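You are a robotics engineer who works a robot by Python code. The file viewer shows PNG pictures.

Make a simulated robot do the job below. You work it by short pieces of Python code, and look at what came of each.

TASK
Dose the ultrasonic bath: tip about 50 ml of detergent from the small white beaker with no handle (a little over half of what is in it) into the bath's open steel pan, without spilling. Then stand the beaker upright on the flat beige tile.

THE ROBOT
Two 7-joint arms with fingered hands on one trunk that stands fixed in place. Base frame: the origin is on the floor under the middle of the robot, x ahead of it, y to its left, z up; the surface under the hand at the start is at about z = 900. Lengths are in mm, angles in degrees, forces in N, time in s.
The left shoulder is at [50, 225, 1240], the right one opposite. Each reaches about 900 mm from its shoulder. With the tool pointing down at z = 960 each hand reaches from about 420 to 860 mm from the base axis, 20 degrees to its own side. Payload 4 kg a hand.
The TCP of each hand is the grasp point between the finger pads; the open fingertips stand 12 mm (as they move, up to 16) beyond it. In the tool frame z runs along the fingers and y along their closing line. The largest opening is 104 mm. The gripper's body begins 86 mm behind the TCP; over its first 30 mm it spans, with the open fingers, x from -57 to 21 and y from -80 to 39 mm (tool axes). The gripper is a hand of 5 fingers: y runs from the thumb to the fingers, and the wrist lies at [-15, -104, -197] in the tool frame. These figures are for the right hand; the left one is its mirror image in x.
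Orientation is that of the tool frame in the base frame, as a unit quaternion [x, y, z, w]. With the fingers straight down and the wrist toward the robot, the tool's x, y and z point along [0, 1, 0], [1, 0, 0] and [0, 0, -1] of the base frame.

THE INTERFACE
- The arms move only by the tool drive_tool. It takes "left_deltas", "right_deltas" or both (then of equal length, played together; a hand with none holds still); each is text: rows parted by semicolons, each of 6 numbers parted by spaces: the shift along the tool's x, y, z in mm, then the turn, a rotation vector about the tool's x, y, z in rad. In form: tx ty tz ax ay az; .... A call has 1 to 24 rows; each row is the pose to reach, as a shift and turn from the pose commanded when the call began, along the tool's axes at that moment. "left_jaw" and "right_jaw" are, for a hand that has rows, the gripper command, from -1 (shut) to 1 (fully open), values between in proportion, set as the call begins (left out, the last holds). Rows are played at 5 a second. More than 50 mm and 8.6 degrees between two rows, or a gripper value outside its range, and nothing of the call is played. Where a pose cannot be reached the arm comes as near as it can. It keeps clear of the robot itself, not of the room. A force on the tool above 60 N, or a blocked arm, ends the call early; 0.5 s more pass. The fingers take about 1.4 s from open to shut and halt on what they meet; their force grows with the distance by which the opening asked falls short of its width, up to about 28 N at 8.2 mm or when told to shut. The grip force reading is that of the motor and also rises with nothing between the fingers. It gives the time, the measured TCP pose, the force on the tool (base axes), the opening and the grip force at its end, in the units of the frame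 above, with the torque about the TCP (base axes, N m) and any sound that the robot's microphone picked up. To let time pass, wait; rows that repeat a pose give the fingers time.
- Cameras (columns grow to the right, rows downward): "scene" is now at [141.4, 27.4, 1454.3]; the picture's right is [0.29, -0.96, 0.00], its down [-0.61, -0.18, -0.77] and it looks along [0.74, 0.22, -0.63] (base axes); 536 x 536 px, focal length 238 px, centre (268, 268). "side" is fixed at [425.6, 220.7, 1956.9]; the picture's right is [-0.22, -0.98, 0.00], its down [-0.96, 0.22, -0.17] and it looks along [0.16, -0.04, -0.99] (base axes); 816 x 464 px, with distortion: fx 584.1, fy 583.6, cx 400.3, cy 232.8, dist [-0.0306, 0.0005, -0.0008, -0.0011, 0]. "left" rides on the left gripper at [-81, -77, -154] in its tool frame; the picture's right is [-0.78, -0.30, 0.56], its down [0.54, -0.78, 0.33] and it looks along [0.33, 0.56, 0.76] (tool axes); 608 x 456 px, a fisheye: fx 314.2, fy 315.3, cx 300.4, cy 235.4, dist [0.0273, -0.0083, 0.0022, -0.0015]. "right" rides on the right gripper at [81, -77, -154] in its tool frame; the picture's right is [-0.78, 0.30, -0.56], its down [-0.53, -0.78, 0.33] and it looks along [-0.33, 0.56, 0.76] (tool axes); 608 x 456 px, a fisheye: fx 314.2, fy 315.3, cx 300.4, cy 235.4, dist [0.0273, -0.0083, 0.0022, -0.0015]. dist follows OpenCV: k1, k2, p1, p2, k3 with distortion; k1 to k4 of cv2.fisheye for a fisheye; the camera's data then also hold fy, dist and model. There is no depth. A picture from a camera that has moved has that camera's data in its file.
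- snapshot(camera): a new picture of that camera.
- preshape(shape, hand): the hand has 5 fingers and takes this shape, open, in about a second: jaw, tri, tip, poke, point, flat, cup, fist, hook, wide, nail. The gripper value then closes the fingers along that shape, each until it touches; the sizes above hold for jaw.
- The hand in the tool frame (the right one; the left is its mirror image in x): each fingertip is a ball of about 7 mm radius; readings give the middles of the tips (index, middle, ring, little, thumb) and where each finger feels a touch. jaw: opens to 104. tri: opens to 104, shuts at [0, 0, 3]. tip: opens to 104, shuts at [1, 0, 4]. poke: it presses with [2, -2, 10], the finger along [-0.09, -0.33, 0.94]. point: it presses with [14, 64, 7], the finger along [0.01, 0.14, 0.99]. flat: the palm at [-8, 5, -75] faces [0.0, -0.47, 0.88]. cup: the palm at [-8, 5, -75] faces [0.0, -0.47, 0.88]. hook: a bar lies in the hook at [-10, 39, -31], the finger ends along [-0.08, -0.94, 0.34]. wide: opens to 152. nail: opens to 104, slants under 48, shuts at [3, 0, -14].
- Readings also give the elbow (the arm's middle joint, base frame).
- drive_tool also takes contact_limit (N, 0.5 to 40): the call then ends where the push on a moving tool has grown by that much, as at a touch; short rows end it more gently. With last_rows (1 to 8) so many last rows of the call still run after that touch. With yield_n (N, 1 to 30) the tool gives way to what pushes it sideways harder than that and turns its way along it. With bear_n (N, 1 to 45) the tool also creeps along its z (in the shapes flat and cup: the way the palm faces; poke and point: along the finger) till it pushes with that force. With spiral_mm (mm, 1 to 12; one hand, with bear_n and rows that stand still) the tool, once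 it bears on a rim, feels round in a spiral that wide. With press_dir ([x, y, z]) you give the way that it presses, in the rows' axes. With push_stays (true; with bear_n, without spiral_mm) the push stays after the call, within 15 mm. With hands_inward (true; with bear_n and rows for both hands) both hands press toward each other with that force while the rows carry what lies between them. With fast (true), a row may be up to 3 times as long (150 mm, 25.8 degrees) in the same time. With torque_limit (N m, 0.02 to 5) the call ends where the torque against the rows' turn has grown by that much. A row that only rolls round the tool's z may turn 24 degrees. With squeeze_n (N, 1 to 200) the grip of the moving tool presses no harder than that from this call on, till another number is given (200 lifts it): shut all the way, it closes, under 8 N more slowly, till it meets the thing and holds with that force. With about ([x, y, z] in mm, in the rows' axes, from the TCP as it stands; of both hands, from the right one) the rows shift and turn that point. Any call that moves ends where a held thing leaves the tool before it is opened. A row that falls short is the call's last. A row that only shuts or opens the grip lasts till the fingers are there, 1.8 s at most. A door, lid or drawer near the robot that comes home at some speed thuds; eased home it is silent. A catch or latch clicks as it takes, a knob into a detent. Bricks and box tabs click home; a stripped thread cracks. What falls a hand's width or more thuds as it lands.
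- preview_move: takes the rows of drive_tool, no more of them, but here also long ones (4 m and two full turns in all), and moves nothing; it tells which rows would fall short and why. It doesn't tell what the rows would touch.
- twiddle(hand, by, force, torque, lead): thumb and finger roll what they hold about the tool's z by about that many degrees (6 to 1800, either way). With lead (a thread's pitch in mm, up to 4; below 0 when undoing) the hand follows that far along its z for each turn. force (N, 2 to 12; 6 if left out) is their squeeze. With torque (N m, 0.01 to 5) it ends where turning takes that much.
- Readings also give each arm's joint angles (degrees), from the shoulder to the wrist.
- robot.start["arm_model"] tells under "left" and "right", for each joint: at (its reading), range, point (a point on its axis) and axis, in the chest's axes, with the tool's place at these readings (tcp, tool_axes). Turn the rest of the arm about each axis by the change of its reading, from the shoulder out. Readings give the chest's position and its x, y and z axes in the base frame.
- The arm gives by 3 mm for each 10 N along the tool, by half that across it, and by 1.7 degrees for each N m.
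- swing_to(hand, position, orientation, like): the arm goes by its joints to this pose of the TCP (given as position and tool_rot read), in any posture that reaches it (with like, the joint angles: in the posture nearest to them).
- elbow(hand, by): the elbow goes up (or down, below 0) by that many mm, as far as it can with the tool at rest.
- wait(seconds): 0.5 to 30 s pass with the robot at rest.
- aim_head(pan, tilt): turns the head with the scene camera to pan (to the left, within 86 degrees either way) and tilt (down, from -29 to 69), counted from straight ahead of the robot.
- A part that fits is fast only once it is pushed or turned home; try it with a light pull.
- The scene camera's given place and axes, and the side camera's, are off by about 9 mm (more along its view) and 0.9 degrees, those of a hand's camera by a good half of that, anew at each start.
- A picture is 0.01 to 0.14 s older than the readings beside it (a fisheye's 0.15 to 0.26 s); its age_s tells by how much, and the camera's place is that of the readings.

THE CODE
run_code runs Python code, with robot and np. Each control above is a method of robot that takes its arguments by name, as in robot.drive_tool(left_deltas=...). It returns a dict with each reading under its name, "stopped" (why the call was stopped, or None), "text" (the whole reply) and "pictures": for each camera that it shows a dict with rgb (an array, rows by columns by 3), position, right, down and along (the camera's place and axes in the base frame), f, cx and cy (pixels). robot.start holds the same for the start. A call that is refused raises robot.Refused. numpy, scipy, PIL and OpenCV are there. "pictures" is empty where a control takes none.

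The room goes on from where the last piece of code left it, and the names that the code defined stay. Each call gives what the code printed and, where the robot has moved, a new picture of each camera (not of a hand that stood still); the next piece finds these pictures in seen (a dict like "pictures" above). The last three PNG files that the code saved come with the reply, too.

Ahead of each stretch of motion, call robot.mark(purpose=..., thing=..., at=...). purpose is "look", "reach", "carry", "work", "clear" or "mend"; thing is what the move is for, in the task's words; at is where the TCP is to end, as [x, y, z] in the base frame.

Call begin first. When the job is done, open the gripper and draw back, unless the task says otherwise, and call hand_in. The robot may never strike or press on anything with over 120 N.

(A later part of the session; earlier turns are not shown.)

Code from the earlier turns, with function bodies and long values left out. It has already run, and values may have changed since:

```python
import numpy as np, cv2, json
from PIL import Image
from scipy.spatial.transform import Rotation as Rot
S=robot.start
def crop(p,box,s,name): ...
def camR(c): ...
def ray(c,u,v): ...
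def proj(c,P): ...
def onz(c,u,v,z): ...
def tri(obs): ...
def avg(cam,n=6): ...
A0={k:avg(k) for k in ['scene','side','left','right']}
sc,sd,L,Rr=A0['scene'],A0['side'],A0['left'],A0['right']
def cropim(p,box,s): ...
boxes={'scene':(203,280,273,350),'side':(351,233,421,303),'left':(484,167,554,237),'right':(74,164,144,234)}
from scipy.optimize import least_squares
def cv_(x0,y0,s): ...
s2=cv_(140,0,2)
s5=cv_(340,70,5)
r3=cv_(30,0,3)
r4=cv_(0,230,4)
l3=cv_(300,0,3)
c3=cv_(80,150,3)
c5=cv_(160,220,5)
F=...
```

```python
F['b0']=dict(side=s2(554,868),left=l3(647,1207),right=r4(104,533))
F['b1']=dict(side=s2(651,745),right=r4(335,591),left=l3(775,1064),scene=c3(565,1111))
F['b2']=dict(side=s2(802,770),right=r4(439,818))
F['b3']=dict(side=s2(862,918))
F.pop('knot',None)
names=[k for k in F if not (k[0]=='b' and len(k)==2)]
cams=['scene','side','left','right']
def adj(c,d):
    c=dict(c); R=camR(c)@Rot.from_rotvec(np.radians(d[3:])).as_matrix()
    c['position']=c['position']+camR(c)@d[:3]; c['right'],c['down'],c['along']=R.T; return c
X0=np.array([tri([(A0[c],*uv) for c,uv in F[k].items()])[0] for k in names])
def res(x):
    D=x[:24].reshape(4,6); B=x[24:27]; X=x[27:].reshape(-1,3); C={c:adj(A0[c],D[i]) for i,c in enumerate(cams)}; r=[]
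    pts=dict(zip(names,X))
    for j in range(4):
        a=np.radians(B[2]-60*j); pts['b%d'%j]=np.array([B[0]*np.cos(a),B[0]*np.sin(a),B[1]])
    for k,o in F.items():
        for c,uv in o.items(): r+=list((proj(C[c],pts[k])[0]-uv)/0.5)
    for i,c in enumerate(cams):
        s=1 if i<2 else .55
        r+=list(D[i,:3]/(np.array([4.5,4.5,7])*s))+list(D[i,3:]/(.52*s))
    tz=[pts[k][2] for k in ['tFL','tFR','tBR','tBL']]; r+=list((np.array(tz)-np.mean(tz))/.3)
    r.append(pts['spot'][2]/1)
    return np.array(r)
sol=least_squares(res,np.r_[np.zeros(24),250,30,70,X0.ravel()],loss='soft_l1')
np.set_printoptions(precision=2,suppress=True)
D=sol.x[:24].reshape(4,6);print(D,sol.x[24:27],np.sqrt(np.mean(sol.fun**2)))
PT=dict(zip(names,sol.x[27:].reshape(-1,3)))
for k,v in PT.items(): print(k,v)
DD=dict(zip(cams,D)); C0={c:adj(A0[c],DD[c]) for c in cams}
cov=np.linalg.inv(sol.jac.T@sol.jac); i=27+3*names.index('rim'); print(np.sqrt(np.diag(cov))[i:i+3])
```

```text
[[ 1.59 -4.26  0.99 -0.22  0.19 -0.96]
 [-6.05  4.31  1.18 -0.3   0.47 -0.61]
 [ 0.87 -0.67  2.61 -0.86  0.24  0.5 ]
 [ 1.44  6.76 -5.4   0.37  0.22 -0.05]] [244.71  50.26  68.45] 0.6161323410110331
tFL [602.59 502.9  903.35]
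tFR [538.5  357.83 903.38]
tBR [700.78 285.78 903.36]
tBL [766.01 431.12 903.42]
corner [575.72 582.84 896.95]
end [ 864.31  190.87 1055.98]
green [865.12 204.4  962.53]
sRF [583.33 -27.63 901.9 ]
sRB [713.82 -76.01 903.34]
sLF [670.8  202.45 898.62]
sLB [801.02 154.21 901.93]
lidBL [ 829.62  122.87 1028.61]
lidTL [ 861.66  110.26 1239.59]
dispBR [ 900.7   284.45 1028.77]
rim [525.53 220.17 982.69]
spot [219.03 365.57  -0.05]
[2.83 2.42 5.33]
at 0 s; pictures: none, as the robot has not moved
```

```python
from PIL import ImageDraw
def circ(c,r,z,n=72):
    a=np.linspace(0,2*np.pi,n+1); return np.c_[c[0]+r*np.cos(a),c[1]+r*np.sin(a),np.full(n+1,z)]
def overlay(c,box,s,curves,cols=None):
    im=cropim(c,box,s); d=ImageDraw.Draw(im)
    for i,cu in enumerate(curves):
        uv=(proj(c,cu)+.5-box[:2])*s; d.line([tuple(p) for p in uv],fill=(cols or ['red','yellow','lime','cyan','magenta','orange'])[i%len(cols or range(6))],width=1)
    return im
bc=PT['rim'][:2]
cur=[circ(bc,34,982.7),circ(bc,29,939),circ(bc,27,901),circ(bc,31,982.7)]
W=Image.new('RGB',(1400,1400))
for i,k in enumerate(boxes): W.paste(overlay(C0[k],boxes[k],10,cur),((i%2)*700,(i//2)*700))
W.save('a.png')
# pan rim
r4b=cv_(60,130,4); l6=cv_(480,10,6)
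rimobs={'side':[s5(*p) for p in [(420,92),(600,110),(790,140),(870,175),(900,240),(880,450),(858,630),(800,690),(720,700),(550,678),(380,655),(295,618),(270,560),(295,340),(328,160),(355,108)]],
'scene':[c5(*p) for p in [(540,262),(575,293),(680,350),(790,398),(850,385),(900,320),(957,245),(930,208),(830,165),(715,126),(665,140),(600,192)]],
'right':[r4b(*p) for p in [(520,190),(535,130),(590,103),(720,88),(850,82),(905,115),(1035,430),(1010,475),(840,551),(710,580),(660,545),(620,470),(570,335)]],
'left':[l6(*p) for p in [(160,160),(230,124),(400,116),(620,120),(700,140),(230,585),(350,622),(560,633),(750,648),(170,400)]]}
def rrect_d(p,x):
    c,ang,a,b,r=x[:2],np.radians(x[3]),x[4],x[5],x[6]
    q=p[:2]-c; q=np.abs([q[0]*np.cos(ang)+q[1]*np.sin(ang),-q[0]*np.sin(ang)+q[1]*np.cos(ang)])-[a-r,b-r]
    return np.linalg.norm(np.maximum(q,0))+min(max(q),0)-r
s_=least_squares(lambda x:[rrect_d(onz(C0[c],*uv,x[2]),x) for c in rimobs for uv in rimobs[c]],[700,70,1010,-20,95,95,35])
PAN=s_.x; print(PAN,np.abs(s_.fun).max())
print('wall foot',[onz(C0['scene'],*c3(*p),0) for p in [(20,858),(250,655),(300,612)]])
print('edge',[onz(C0['side'],*s2(*p),900) for p in [(90,576),(500,633),(900,690),(178,120)]])
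```

```text
[ 693.24   62.83 1018.37  -20.37   98.91   98.28   38.45] 2.3958221501984838
wall foot [array([ 254.91, 1016.71,    0.  ]), array([682.78, 867.53,   0.  ]), array([801.1 , 823.88,   0.  ])]
edge [array([575.14, 581.79, 900.  ]), array([447.44, 231.29, 900.  ]), array([ 321.26, -107.73,  900.  ]), array([991.79, 431.87, 900.  ])]
at 0 s; pictures: a.png
```

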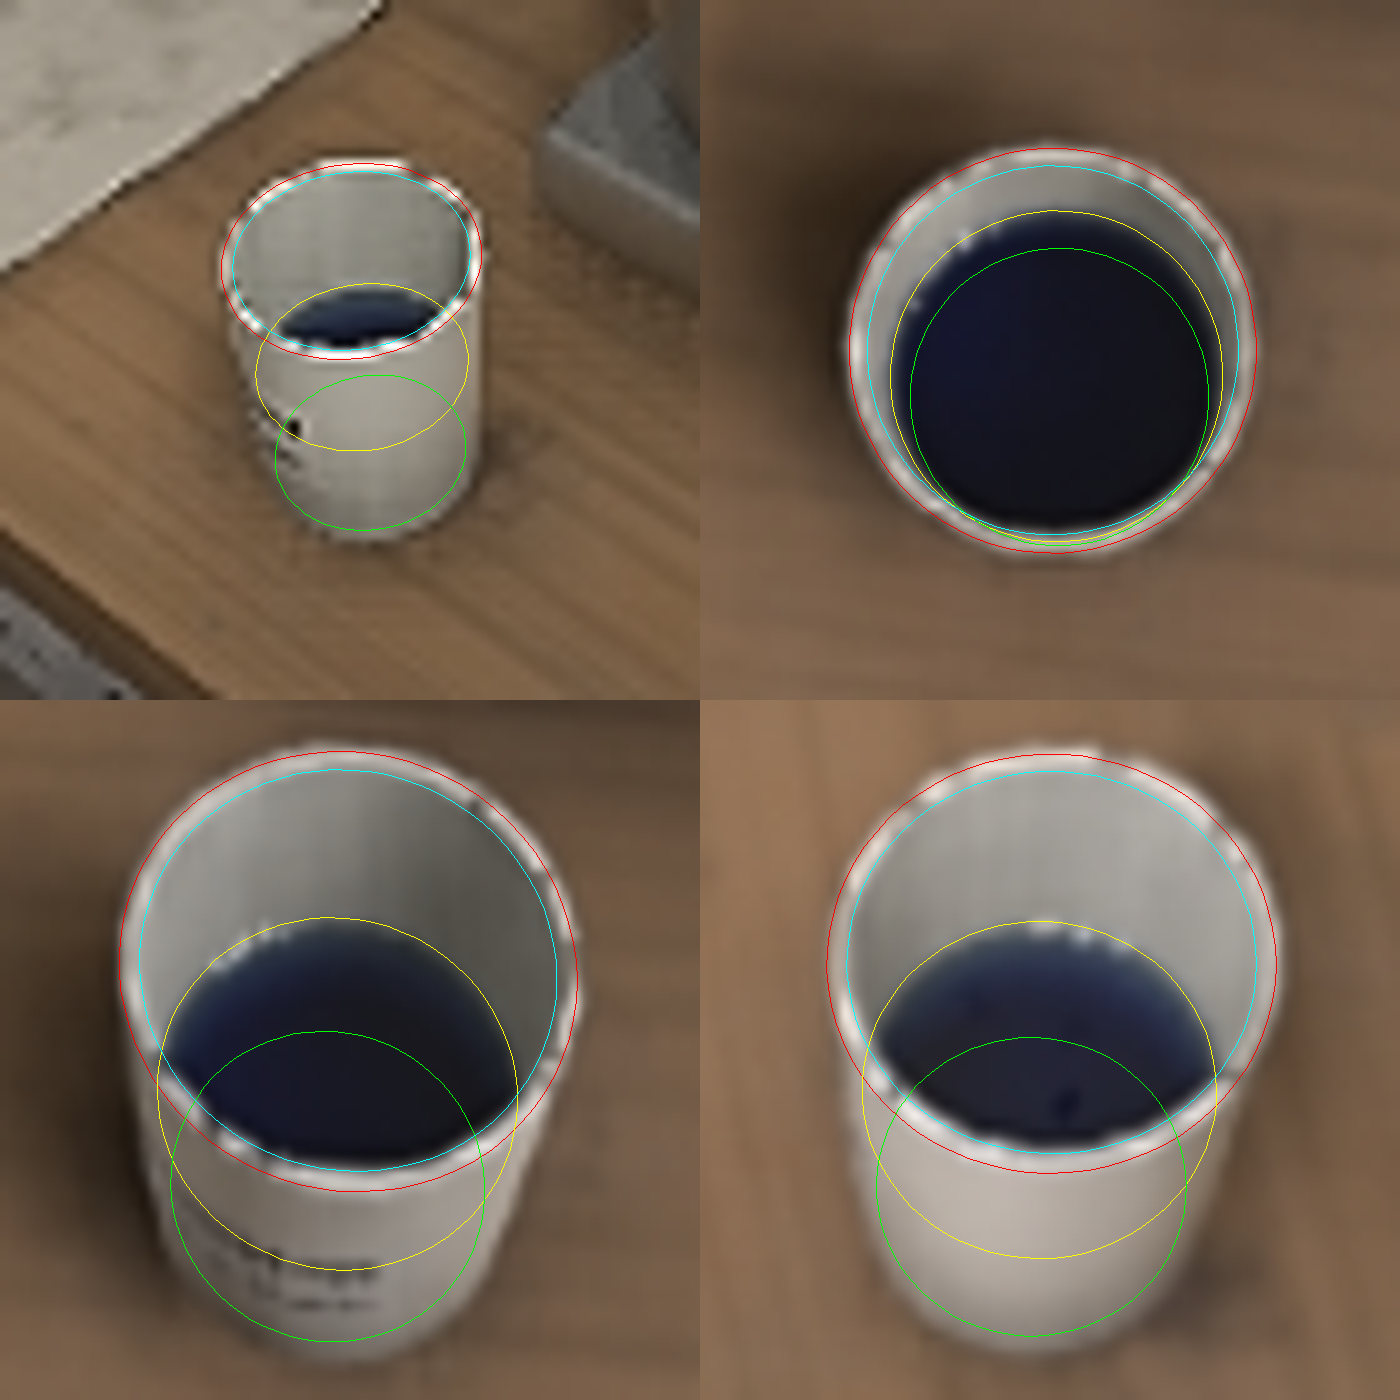

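```python
r=robot.snapshot(camera='side'); print(r.keys()); print(r['text'])
AM=S['arm_model']['left']; CH=np.array(S['chest position'])
def fk(q,AM=AM):
    R=np.eye(3);t=np.zeros(3);pts=[];axs=[]
    for i in range(7):
        p=np.array(AM['point'][i]);a=np.array(AM['axis'][i]);a=a/np.linalg.norm(a)
        pts.append(R@p+t+CH);axs.append(R@a)
        Ri=Rot.from_rotvec(a*np.radians(q[i]-AM['at'][i])).as_matrix()
        t=R@(p-Ri@p)+t;R=R@Ri
    return R@np.array(AM['tcp'])+t+CH, R@np.array(AM['tool_axes']).T, np.array(pts)
lim=np.array(AM['range'])
def ik(p,R,q0,w=0.02):
    def f(q):
        pp,RR,_=fk(q); return np.r_[pp-p,Rot.from_matrix(RR@R.T).as_rotvec()*300,w*(q-q0)]
    s=least_squares(f,np.clip(q0,lim[:,0]+1.1,lim[:,1]-1.1),bounds=(lim[:,0]+1,lim[:,1]-1)); return s.x,np.linalg.norm(s.fun[:6])
def Rside(yaw,pitch):
    y,p=np.radians([yaw,pitch]); z=np.array([np.cos(y)*np.cos(p),np.sin(y)*np.cos(p),-np.sin(p)]); yy=np.array([-np.sin(y),np.cos(y),0]); return np.c_[np.cross(yy,z),yy,z]
print(fk(AM['at']))
crop(sc,(0,360,130,536),5,'a.png'); crop(L,(150,340,480,456),4,'b.png')
```

```text
dict_keys(['stopped', 'text', 'taken', 'pictures'])
taken
(array([ 376.4,  405.6, 1264.5]), array([[-0.34,  0.94,  0.  ],
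       [ 0.94,  0.34, -0.  ],
       [-0.  ,  0.  , -1.  ]]), array([[  49.7,  155.8, 1240.3],
       [  49.7,  225.8, 1240.3],
       [  39.1,  327.8, 1263. ],
       [  30.4,  564.7, 1328. ],
       [ 113.1,  517.4, 1377.9],
       [ 273. ,  384.3, 1461.7],
       [ 304.2,  395.5, 1417.8]]))
at 0 s; pictures: a.png, b.png
```

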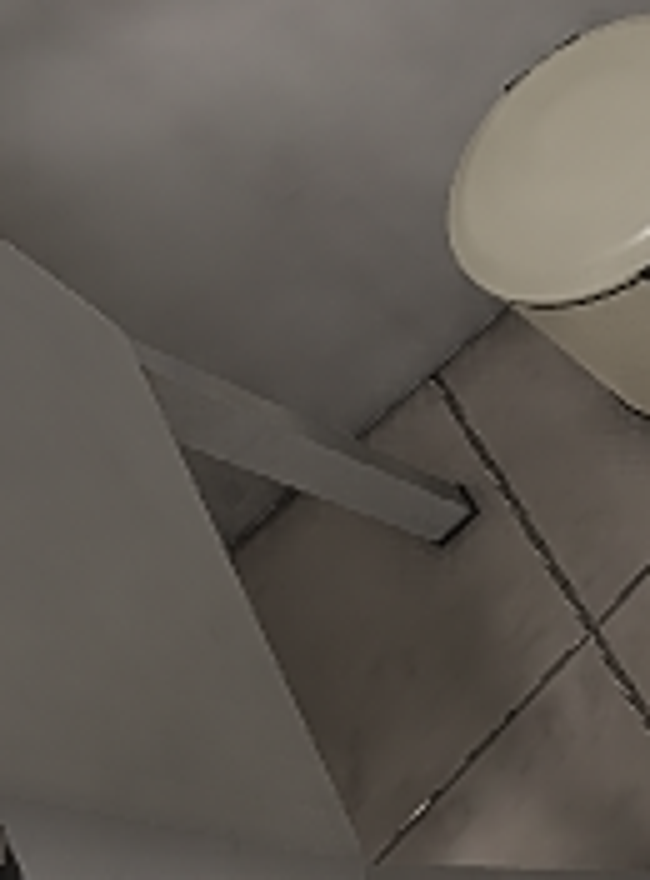

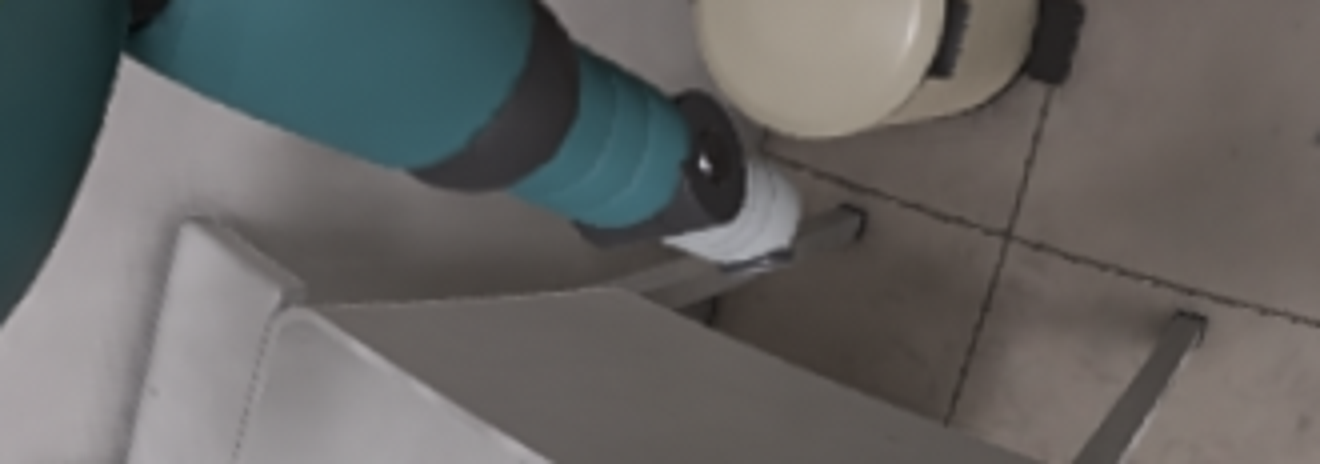

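```python
l4=cv_(150,340,4); c5b=cv_(0,360,5)
print('legs',onz(C0['left'],*l4(855,230),0),onz(C0['left'],*l4(1195,335),0),onz(C0['scene'],*c5b(460,520),0))
print('sink lower back corner',tri([(C0['left'],*l4(625,288)),(C0['scene'],*c5b(130,338))]))
for z in (850,900,950): print(z,onz(C0['left'],*l4(300,305),z),onz(C0['left'],*l4(560,464),z))
def swivel_sols(p,R):
    out=[]
    for q0 in ([10,20,0,110,0,0,0],[10,45,0,110,40,-20,0],[20,70,0,120,70,-30,30],[25,100,12,124,92,-60,53]):
        q,e=ik(p,R,np.array(q0,float)); out.append((q.round(0),round(e,1),fk(q)[2][3].round(0)))
    return out
for yaw in (-50,-65):
  for s in swivel_sols(np.array([525,220,957.]),Rside(yaw,12)): print(yaw,*s)
```

```text
legs [161.16 901.88   0.  ] [ 22.51 513.18   0.  ] [173.83 895.83   0.  ]
sink lower back corner (array([172.9 , 891.58, 506.69]), [2.1, 2.1])
850 [198.41 912.25 850.  ] [129.52 714.14 850.  ]
900 [210.31 858.35 900.  ] [147.5  677.72 900.  ]
950 [222.22 804.45 950.  ] [165.49 641.31 950.  ]
-50 [-11.   5.  11. 119.  43. -34.  49.] 0.0 [  3. 261. 895.]
-50 [-10.   3.  12. 119.  44. -36.  46.] 0.0 [  6. 248. 893.]
-50 [-12.   9.   8. 119.  40. -31.  55.] 0.0 [ -0. 286. 899.]
-50 [-12.  12.   6. 119.  38. -30.  59.] 0.0 [ -1. 302. 902.]
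-65 [ -8.  23.   6. 112.  71. -34.  38.] 0.0 [ 23. 365. 919.]
-65 [ -9.  27.   3. 112.  71. -30.  40.] 0.0 [ 23. 385. 929.]
-65 [ -8.  37.  -5. 112.  70. -19.  49.] 0.0 [ 28. 437. 961.]
-65 [ -8.  39.  -6. 112.  69. -18.  51.] 0.0 [ 30. 444. 966.]
at 0 s; pictures: none, as the robot has not moved
```

```python
def pose_of(r,h='left'): return np.array(r[h+'_position'],float),Rot.from_quat(r[h+'_tool_rot']).as_matrix()
def rows(poses,base):
    p0,R0=base
    return '; '.join(' '.join('%.2f'%v for v in R0.T@(p-p0))+' '+' '.join('%.5f'%v for v in Rot.from_matrix(R0.T@R).as_rotvec()) for p,R in poses)
def ease(n): 
    t=np.arange(1,n+1)/n; return t-0.75*np.sin(2*np.pi*t)/(2*np.pi)
def bez(P,t):
    P=[np.array(p,float) for p in P]
    while len(P)>1: P=[a*(1-t)+b*t for a,b in zip(P[:-1],P[1:])]
    return P[0]
def slerp(R0,R1,t): return Rot.from_rotvec(Rot.from_matrix(R1@R0.T).as_rotvec()*t).as_matrix()@R0
def steps(poses,base):
    pp=[base]+poses
    return max(np.linalg.norm(a[0]-b[0]) for a,b in zip(pp[:-1],pp[1:])),max(np.degrees(Rot.from_matrix(a[1].T@b[1]).magnitude()) for a,b in zip(pp[:-1],pp[1:]))
CMD=pose_of(S)
RG=Rside(-55,15); G=np.array([525.5,220.2,957.])
PRE=G-95*RG[:,2]+[0,0,15]
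path1=[(bez([CMD[0],PRE-60*RG[:,2]+[0,0,90],PRE],t),slerp(CMD[1],RG,t)) for t in ease(24)]
print(PRE,steps(path1,CMD))
def tiltR(az,th):
    a=np.radians(az); return Rot.from_rotvec(np.array([-np.sin(a),np.cos(a),0])*np.radians(th)).as_matrix()
test=[path1[i] for i in (5,11,17,23)]+[(G,RG),(G+[0,0,130],RG),(np.array([690,110,1090.]),RG)]+[(np.array([700,100,1090.]),tiltR(-105,th)@RG) for th in (25,50,80,40,0)]+[(np.array([652,394,1080.]),RG),(np.array([652,394,960.]),RG)]
r=robot.preview_move(left_deltas=rows(test,CMD)); print(r)
q=np.array(AM['at'])
for p,R in path1[1::2]+test[4:]:
    q,e=ik(p,R,q); print(p.round(0),q.round(0),round(e,1),fk(q)[2][3].round(0),fk(q)[2][5].round(0))
```

```text
[472.87 295.37 996.59] (np.float64(22.430314020560193), np.float64(5.534717593474893))
{'stopped': None, 'text': 'every row is in reach\nleft fingertips at the last pose, as now bent (base frame): [[703.0, 423.0, 966.0], [702.0, 426.0, 949.0], [698.0, 434.0, 933.0], [683.0, 450.0, 924.0], [606.0, 358.0, 960.0]]', 'every row is in reach': '', 'left fingertips at the last pose, as now bent (base frame)': [[703.0, 423.0, 966.0], [702.0, 426.0, 949.0], [698.0, 434.0, 933.0], [683.0, 450.0, 924.0], [606.0, 358.0, 960.0]], 'pictures': {}}
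[ 379.  402. 1256.] [ 26. 101.  11. 126.  91. -91.  55.] 0.0 [  35.  568. 1314.] [ 273.  385. 1452.]
[ 384.  397. 1243.] [ 30.  95.   9. 127.  88. -94.  57.] 0.0 [  50.  574. 1280.] [ 273.  388. 1438.]
[ 392.  389. 1222.] [  25.   82.   17.  129.   81. -101.   59.] 0.0 [  85.  573. 1208.] [ 274.  394. 1412.]
[ 404.  377. 1192.] [  17.   70.   25.  132.   74. -102.   60.] 0.0 [ 100.  558. 1140.] [ 274.  400. 1373.]
[ 418.  362. 1155.] [  9.  58.  30. 135.  67. -98.  61.] 0.0 [  94.  529. 1070.] [ 273.  407. 1320.]
[ 432.  346. 1116.] [  1.  46.  32. 136.  61. -89.  59.] 0.0 [  73.  485. 1006.] [ 273.  412. 1259.]
[ 445.  331. 1079.] [ -5.  34.  32. 136.  56. -79.  56.] 0.0 [ 44. 431. 956.] [ 272.  413. 1195.]
[ 456.  318. 1048.] [ -9.  24.  31. 133.  55. -69.  52.] 0.0 [ 19. 380. 927.] [ 273.  410. 1137.]
[ 464.  308. 1025.] [-11.  18.  29. 130.  57. -61.  48.] 0.0 [  3. 341. 913.] [ 274.  405. 1092.]
[ 469.  301. 1010.] [-12.  14.  28. 128.  59. -56.  44.] 0.0 [ -5. 317. 906.] [ 275.  400. 1061.]
[ 471.  298. 1002.] [-13.  11.  28. 126.  61. -53.  42.] 0.0 [-10. 304. 904.] [ 275.  397. 1044.]
[473. 295. 997.] [-13.  10.  28. 125.  62. -51.  40.] 0.0 [-12. 297. 903.] [ 276.  395. 1033.]
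[526. 220. 957.] [ -7.   1.  16. 118.  49. -46.  38.] 0.0 [ 25. 238. 891.] [328. 319. 994.]
[ 526.  220. 1087.] [  5.   3.  18. 131.  38. -67.  56.] 0.0 [101. 249. 894.] [ 328.  319. 1124.]
[ 690.  110. 1090.] [ 27.  -9.   5. 102.  18. -55.  56.] 0.0 [222. 174. 940.] [ 493.  209. 1127.]
[ 700.  100. 1090.] [ 29.  -5.  -4. 102.   7. -53.  47.] 0.0 [234. 197. 943.] [ 498.  180. 1142.]
[ 700.  100. 1090.] [ 29.   0. -12. 103.  -3. -51.  38.] 0.0 [239. 224. 945.] [ 492.  157. 1148.]
[ 700.  100. 1090.] [ 31.   6. -22. 103. -15. -49.  27.] 0.0 [244. 254. 950.] [ 484.  129. 1141.]
[ 700.  100. 1090.] [ 29.  -2.  -8. 102.   1. -52.  42.] 0.0 [237. 213. 944.] [ 494.  166. 1147.]
[ 700.  100. 1090.] [ 28. -10.   4. 100.  17. -54.  57.] 0.0 [229. 168. 944.] [ 503.  199. 1127.]
[ 652.  394. 1080.] [ 28.  16.  31.  92.  55. -67.  35.] 0.0 [220. 329. 952.] [ 455.  493. 1117.]
[652. 394. 960.] [ 22.  11.  34.  81.  62. -59.  17.] 0.0 [192. 304. 930.] [455. 493. 997.]
at 0 s; pictures: scene, side
```

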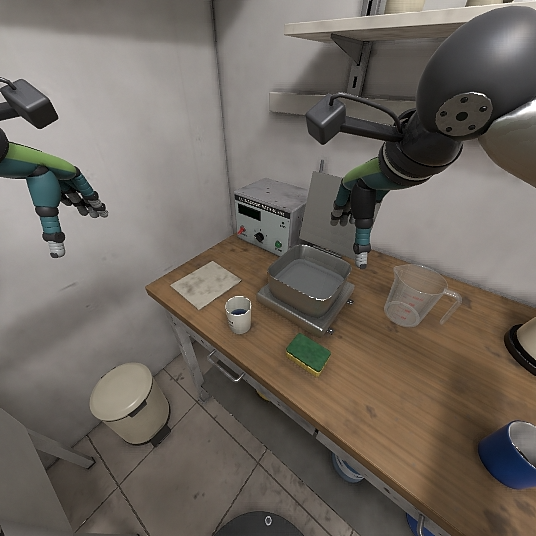

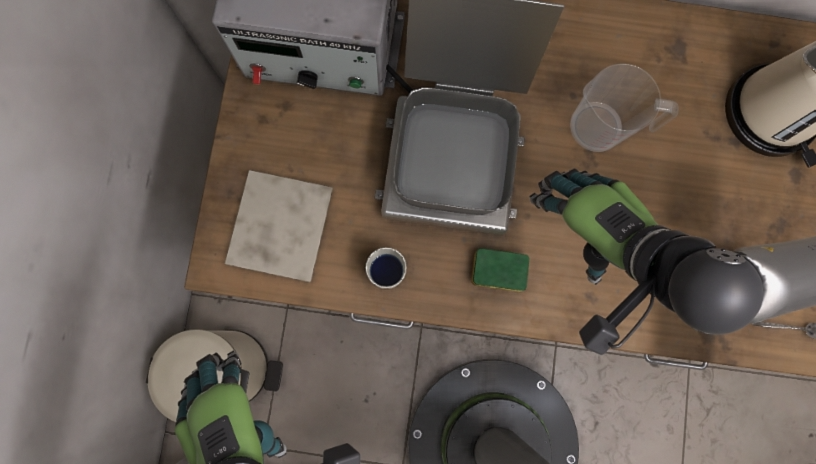

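```python
def show(r,h='left'):
    print('\n'.join(l for l in r['text'].split('\n') if not l.startswith(('right_','chest','head'))))
def go(poses,**kw):
    global CMD,last
    print('steps',steps(poses,CMD))
    r=robot.drive_tool(left_deltas=rows(poses,CMD),**kw); last=r
    CMD=poses[-1] if not r['stopped'] else pose_of(r)
    p,R=pose_of(r); show(r); print('stopped',r['stopped'],'err',p-poses[-1][0],np.degrees(Rot.from_matrix(R@poses[-1][1].T).as_rotvec()))
    return r
robot.mark(purpose='reach',thing='small white beaker',at=[float(v) for v in G])
path1=[(bez([CMD[0],PRE-60*RG[:,2]+[0,0,90],PRE],t),slerp(CMD[1],RG,t)) for t in ease(20)]
r=go(path1,left_jaw=1)
```

```text
steps (np.float64(26.93837301581544), np.float64(6.627404150760346))
clock: 4.5
left_position: [472.2, 293.0, 998.0]
left_tool_rot: [0.365, 0.705, -0.28, 0.539]
left_force: [-0.6, -0.1, -0.6]
left_torque: [0.0, -0.02, -0.02]
left_finger_gap: 103.7
left_gripper_force: 0.1
left_shape: jaw
left_fingertips: [[-6.6, 57.6, 3.0], [10.5, 59.8, 4.0], [28.0, 60.2, 0.3], [43.2, 56.9, -18.3], [-0.1, -58.5, 2.5]]
left_joint angles: [-14.1, 12.1, 26.6, 125.3, 62.0, -49.6, 42.1]
left_elbow: [-19.6, 305.5, 908.3]
left joints allow a turn about the tool's z of: [200.0, -130.0]
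stopped None err [-0.67 -2.37  1.41] [0.09 0.16 0.2 ]
at 4 s; pictures: scene, left, side
```

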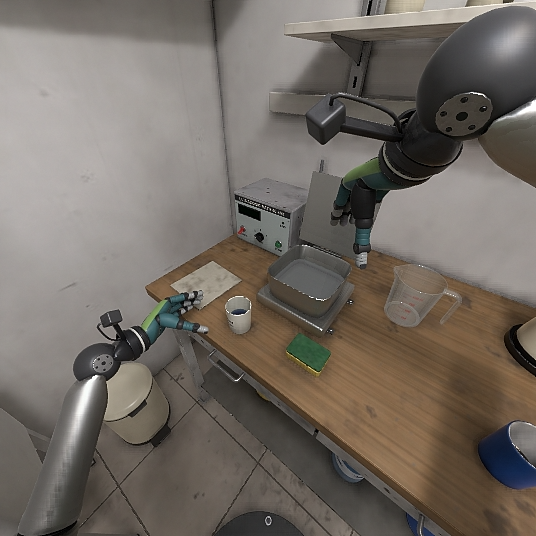

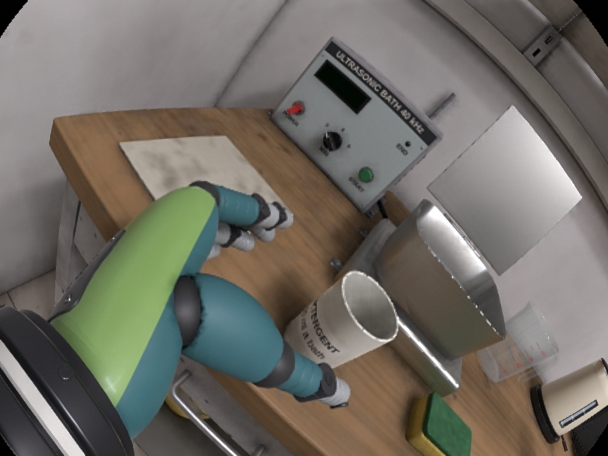

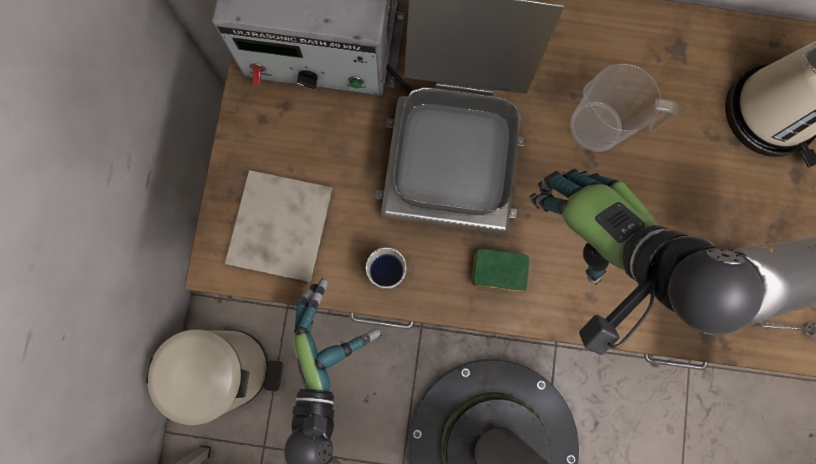

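```python
A1={k:avg(k,4) for k in ['scene','side','left']}
C1={k:adj(A1[k],DD[k]) for k in A1}
p,R=pose_of(last); tips=np.array(last['left_fingertips'])@R.T+p
def ball(c,P,r=7):
    Rc=camR(c); a=np.linspace(0,2*np.pi,25); return P+r*(np.outer(np.cos(a),Rc[:,0])+np.outer(np.sin(a),Rc[:,1]))
cur=[circ(bc,34,982.7),circ(bc,30,901),circ(bc,31,982.7)]
overlay(C1['left'],(260,250,420,420),7,cur+[ball(C1['left'],t) for t in tips]).save('a.png')
W=Image.new('RGB',(1400,800))
W.paste(overlay(C1['side'],(290,240,410,360),6,cur+[ball(C1['side'],t) for t in tips]),(0,0))
W.paste(overlay(C1['scene'],(170,275,260,365),7,cur+[ball(C1['scene'],t) for t in tips]),(730,0)); W.save('b.png')
crop(A1['left'],(40,20,608,456),2,'c.png')
```

```text
at 4 s; pictures: a.png, b.png, c.png
```

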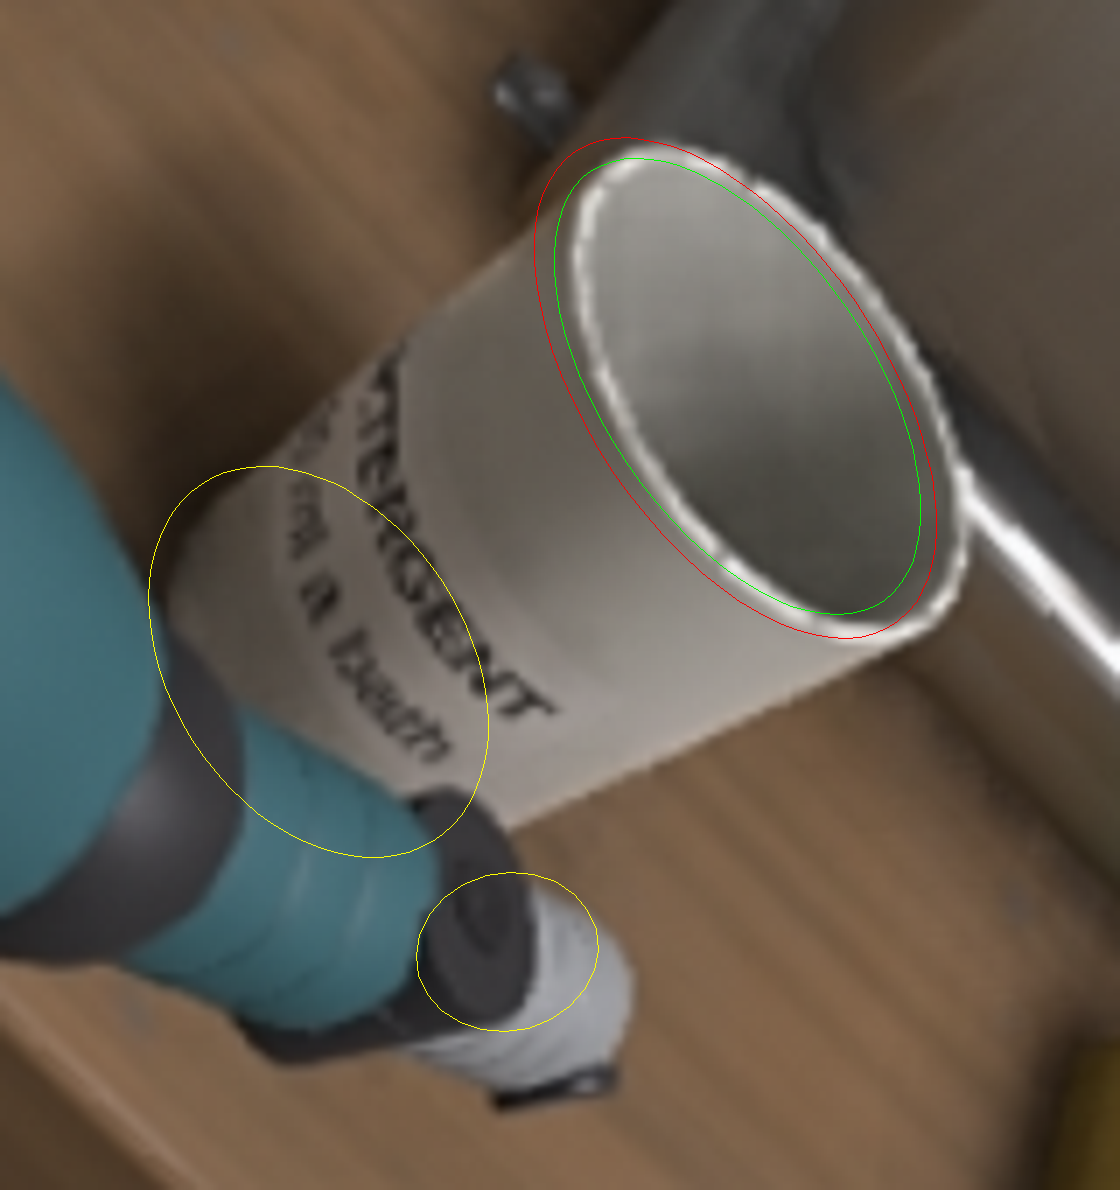

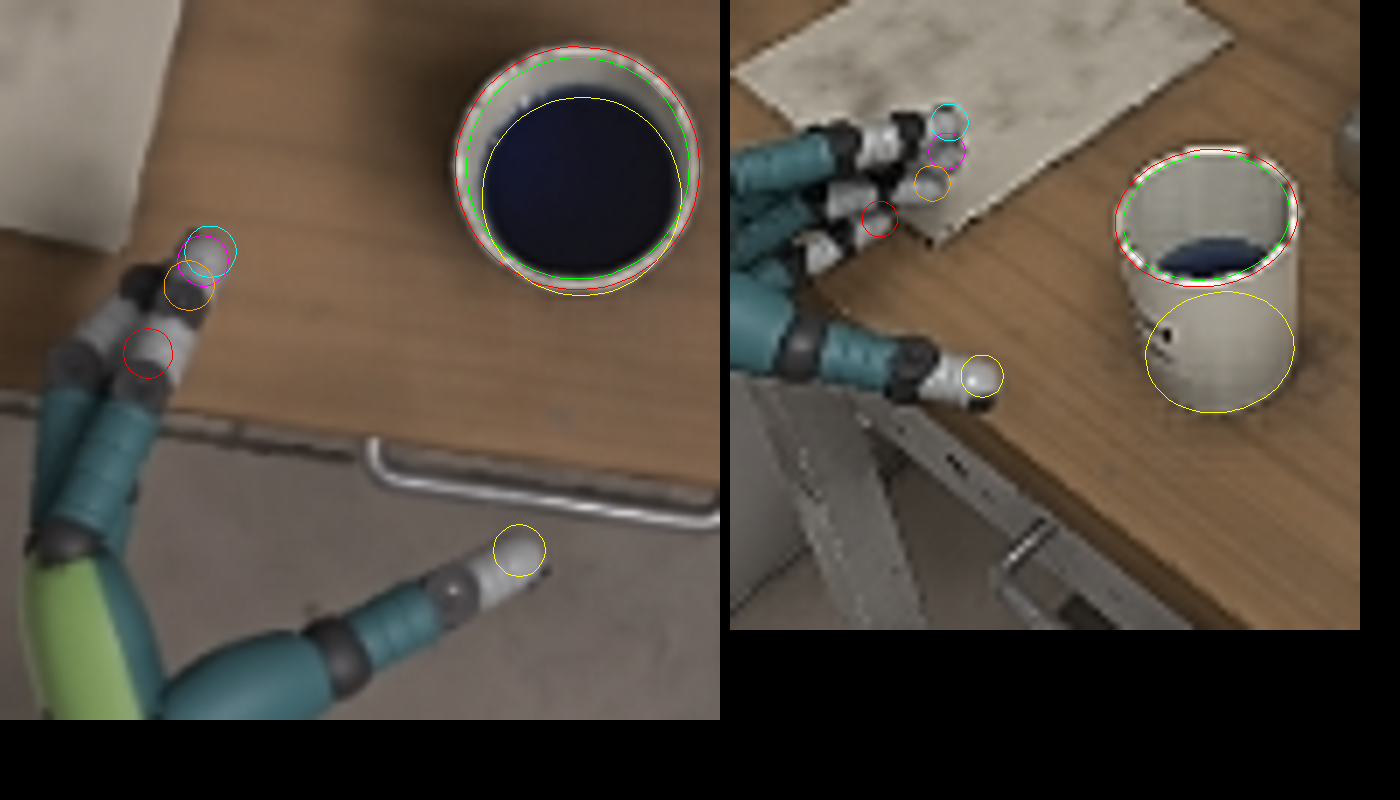

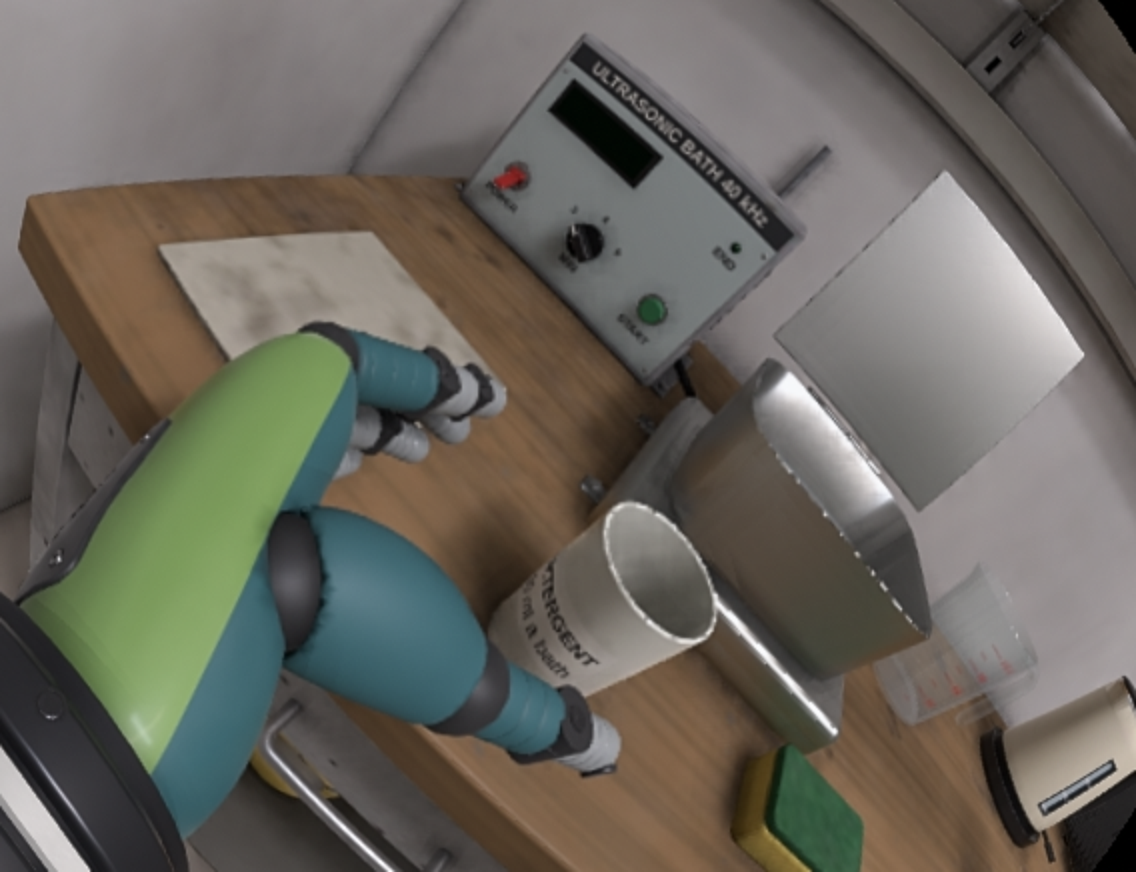

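```python
l2=cv_(40,20,2); l7=cv_(260,250,7)
F2={'tFL':l2(159,245),'tBL':l2(371,231),'corner':l2(28,196),'end':l2(735,247),'green':l2(652,310),'sLF':l2(592,487),'sLB':l2(645,423),'lidBL':l2(776,335),'lidTL':l2(946,170),'dispBR':l2(636,188),'rim':l7(769,393)}
s6=cv_(290,240,6); c7=cv_(170,275,7)
known=[('side',tips[0],s6(208,252)),('side',tips[4],s6(520,553)),('scene',tips[0],c7(948-730,121)),('scene',tips[4],c7(981-730,381)),('scene',tips[2],c7(931-730,184)),('left',tips[4],l7(552,985)),('left',tips[0],l2(487,398)),('left',tips[2],l2(410,446))]
def res2(x):
    D=x[:24].reshape(4,6); X=dict(zip(names,x[27:-6].reshape(-1,3))); e=x[-6:]
    C={c:adj(A1[c],D[cams.index(c)]) for c in A1}; cl=adj(C['left'],e); r=list(res(x[:-6]))
    for k,uv in F2.items(): r+=list((proj(cl,X[k])[0]-uv)/.5)
    for c,P,uv in known: r+=list((proj(C[c],P)[0]-uv)/(2.0 if c=='left' else .7))
    return np.r_[r,e[:3]/.5,e[3:]/.12]
sol2=least_squares(res2,np.r_[sol.x,np.zeros(6)],loss='soft_l1')
D=sol2.x[:24].reshape(4,6);print(D,sol2.x[-6:],np.sqrt(np.mean(sol2.fun**2)))
PT=dict(zip(names,sol2.x[27:-6].reshape(-1,3)))
for k,v in PT.items(): print(k,v)
DD=dict(zip(cams,D)); C0={c:adj(A0[c],DD[c]) for c in cams}; C1={k:adj(A1[k],DD[k]) for k in A1}; C1['left']=adj(C1['left'],sol2.x[-6:])
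bc=PT['rim'][:2]; zr=PT['rim'][2]
s_=least_squares(lambda x:[rrect_d(onz(C0[c],*uv,x[2]),x) for c in rimobs for uv in rimobs[c]],PAN); PAN=s_.x; print(PAN)
cur=[circ(bc,34,zr),circ(bc,30,zr-81),circ(bc,31,zr),circ(bc,28.7,zr-45)]
overlay(C1['left'],(260,250,420,420),7,cur).save('a.png')
W=Image.new('RGB',(1400,1400))
for i,k in enumerate(boxes): W.paste(overlay(C0[k],boxes[k],10,cur),((i%2)*700,(i//2)*700))
W.save('b.png')
```

```text
[[ 3.   -6.75  1.57 -0.34  0.1  -0.98]
 [-6.54  1.17  1.57 -0.44  0.5  -0.67]
 [-0.51 -4.33  2.13 -1.08  0.34  0.62]
 [ 3.09  5.04 -5.16  0.27  0.11 -0.1 ]] [-0.07 -0.17 -0.1  -0.06 -0.02  0.16] 0.6781883772311069
tFL [602.63 501.69 905.26]
tFR [538.74 357.31 905.29]
tBR [700.49 285.44 905.26]
tBL [765.32 430.04 905.33]
corner [575.82 582.75 897.17]
end [ 865.2   191.28 1055.84]
green [864.94 204.56 963.49]
sRF [583.69 -27.42 903.46]
sRB [713.95 -75.61 904.67]
sLF [670.05 202.69 902.69]
sLB [801.55 154.64 902.15]
lidBL [ 828.83  123.21 1030.81]
lidTL [ 864.06  110.7  1239.22]
dispBR [ 899.81  284.11 1030.38]
rim [525.97 219.62 984.01]
spot [216.97 365.12   0.  ]
[ 693.56   62.93 1019.69  -20.3    98.51   98.06   38.19]
at 4 s; pictures: a.png, b.png
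```

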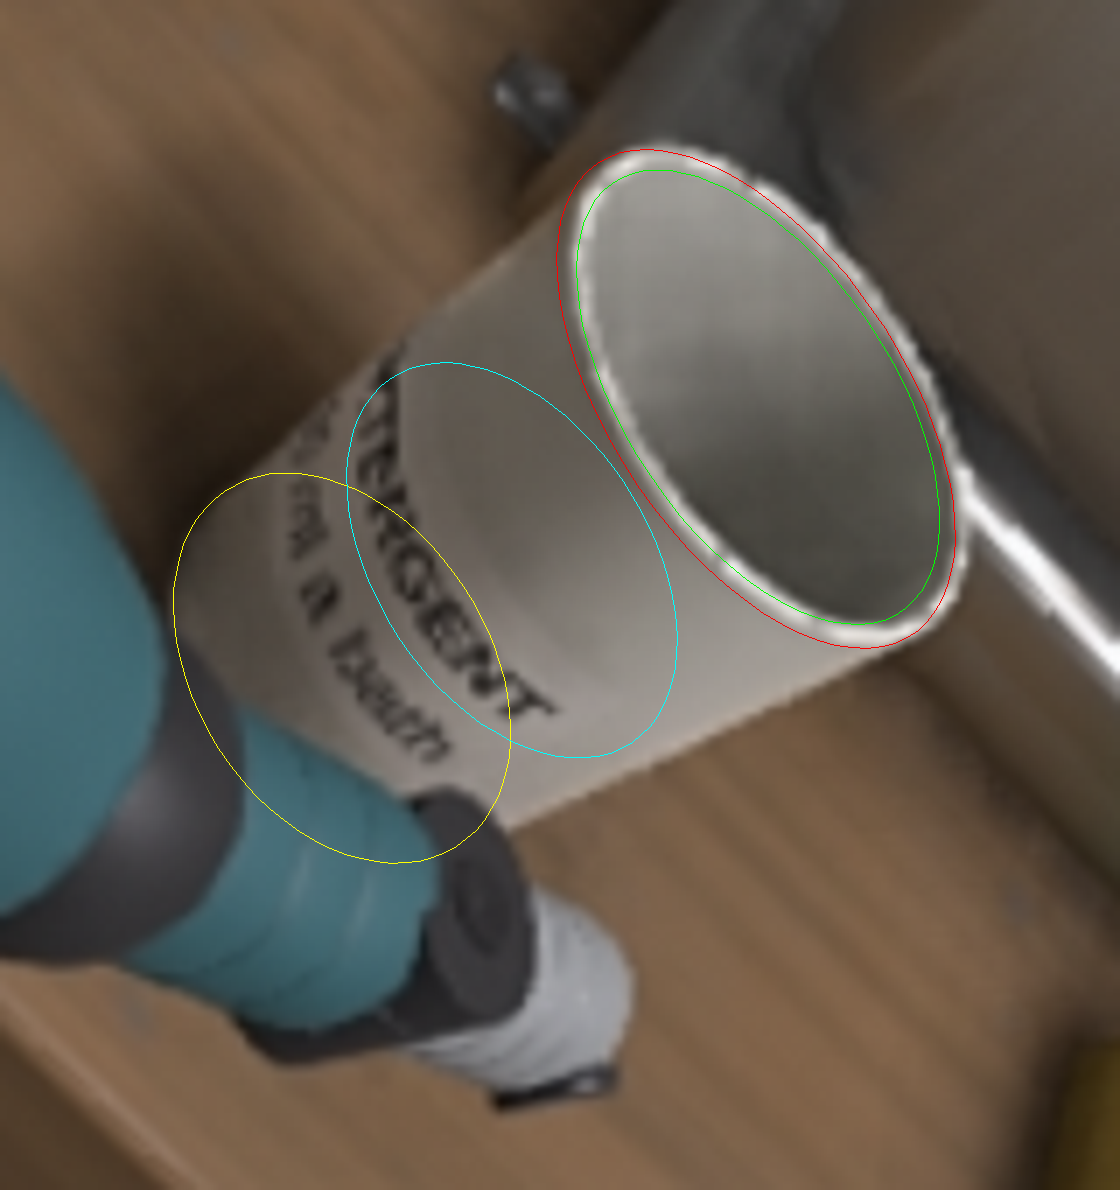

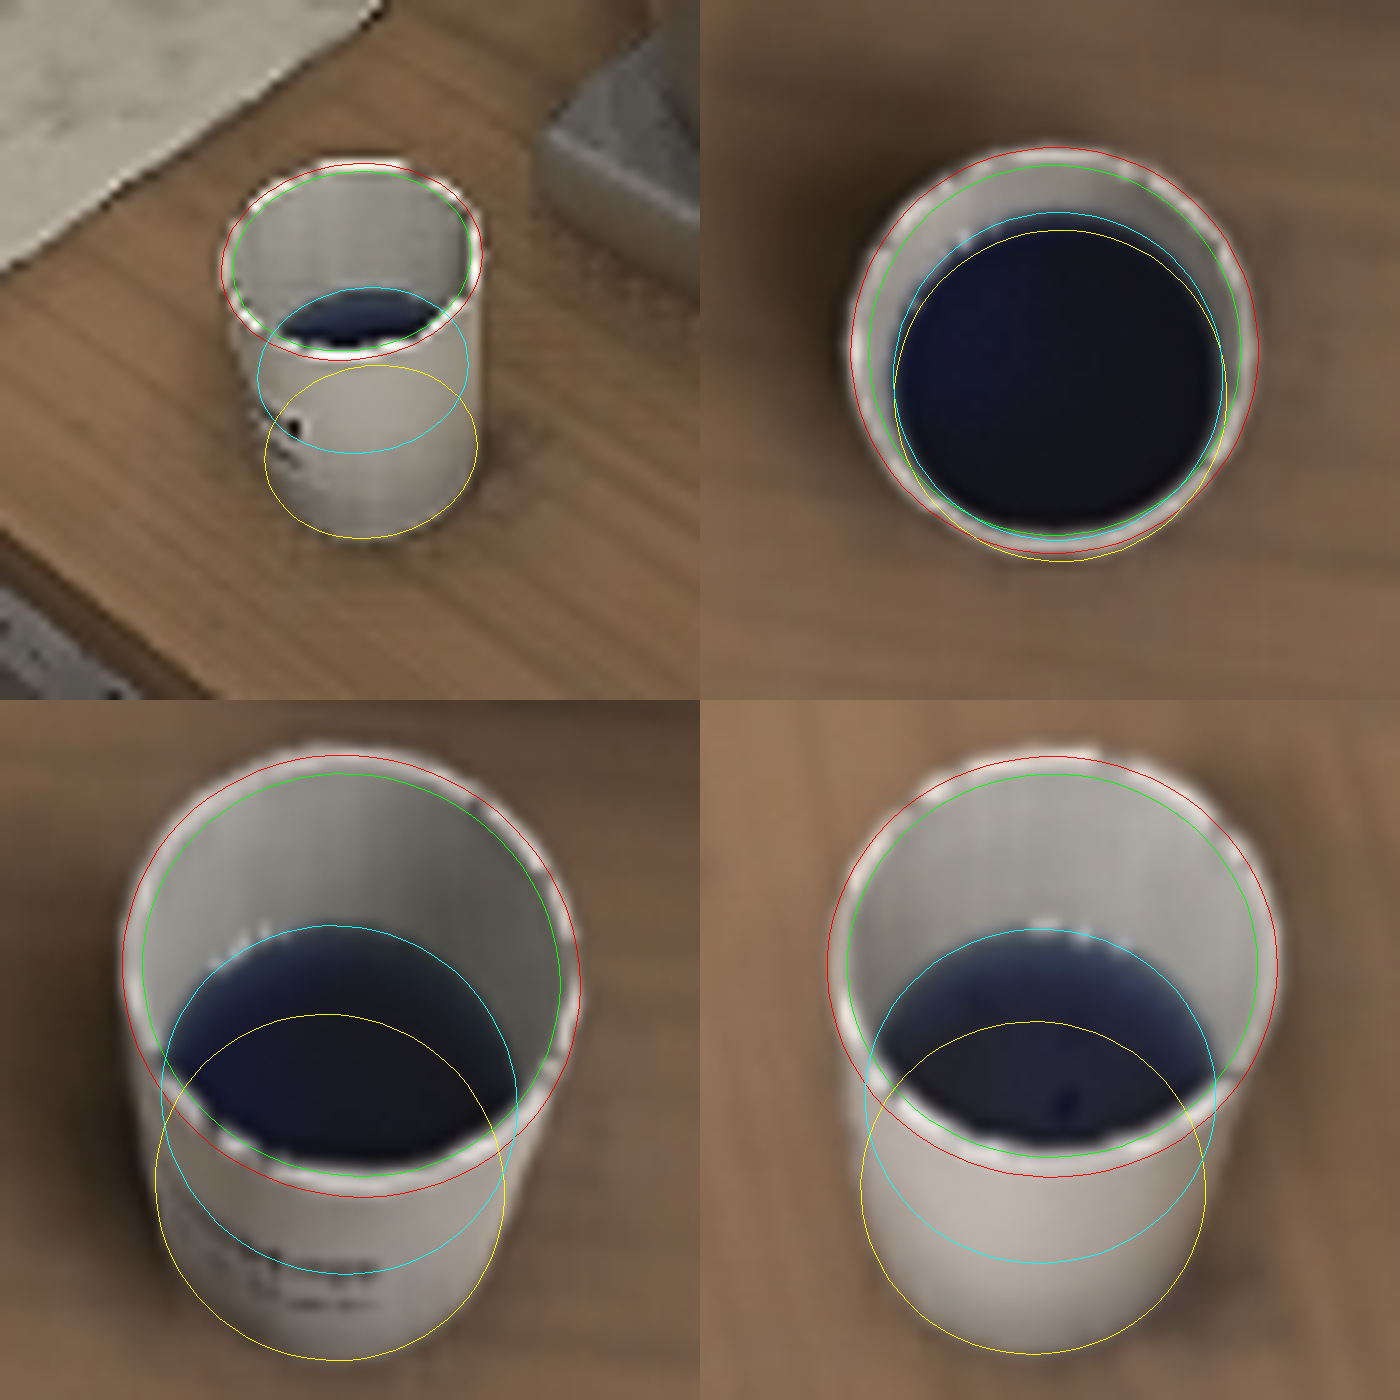

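```python
CMD=pose_of(last)
hz=np.array([np.cos(np.radians(-55)),np.sin(np.radians(-55)),0])
G=np.array([526.3,219.8,957.])-2*hz
robot.mark(purpose='reach',thing='small white beaker',at=[float(v) for v in G])
path=[(bez([CMD[0],G-40*hz+[0,0,6],G],t),slerp(CMD[1],RG,t)) for t in ease(9)]
r=go(path)
p,R=pose_of(r); print('beaker in tool',R.T@(np.array([526.3,219.8,957.])-p))
```

```text
steps (np.float64(18.892761632692014), np.float64(0.05137763087414101))
clock: 6.6
left_position: [527.0, 223.2, 955.0]
left_tool_rot: [0.367, 0.702, -0.284, 0.54]
left_force: [-0.7, -0.2, 0.0]
left_torque: [0.01, -0.03, -0.01]
left_finger_gap: 103.7
left_gripper_force: 0.0
left_shape: jaw
left_fingertips: [[-6.6, 57.6, 3.0], [10.5, 59.8, 4.0], [28.0, 60.2, 0.3], [43.2, 56.9, -18.3], [-0.1, -58.5, 2.5]]
left_joint angles: [-9.5, 12.6, 9.5, 117.7, 48.2, -37.0, 49.0]
left_elbow: [13.0, 302.2, 898.7]
left joints allow a turn about the tool's z of: [20.0, -130.0]
stopped None err [ 1.85  1.76 -2.  ] [-0.25 -0.01 -0.31]
beaker in tool [-2.54 -2.52  1.81]
at 7 s; pictures: scene, left, side
```

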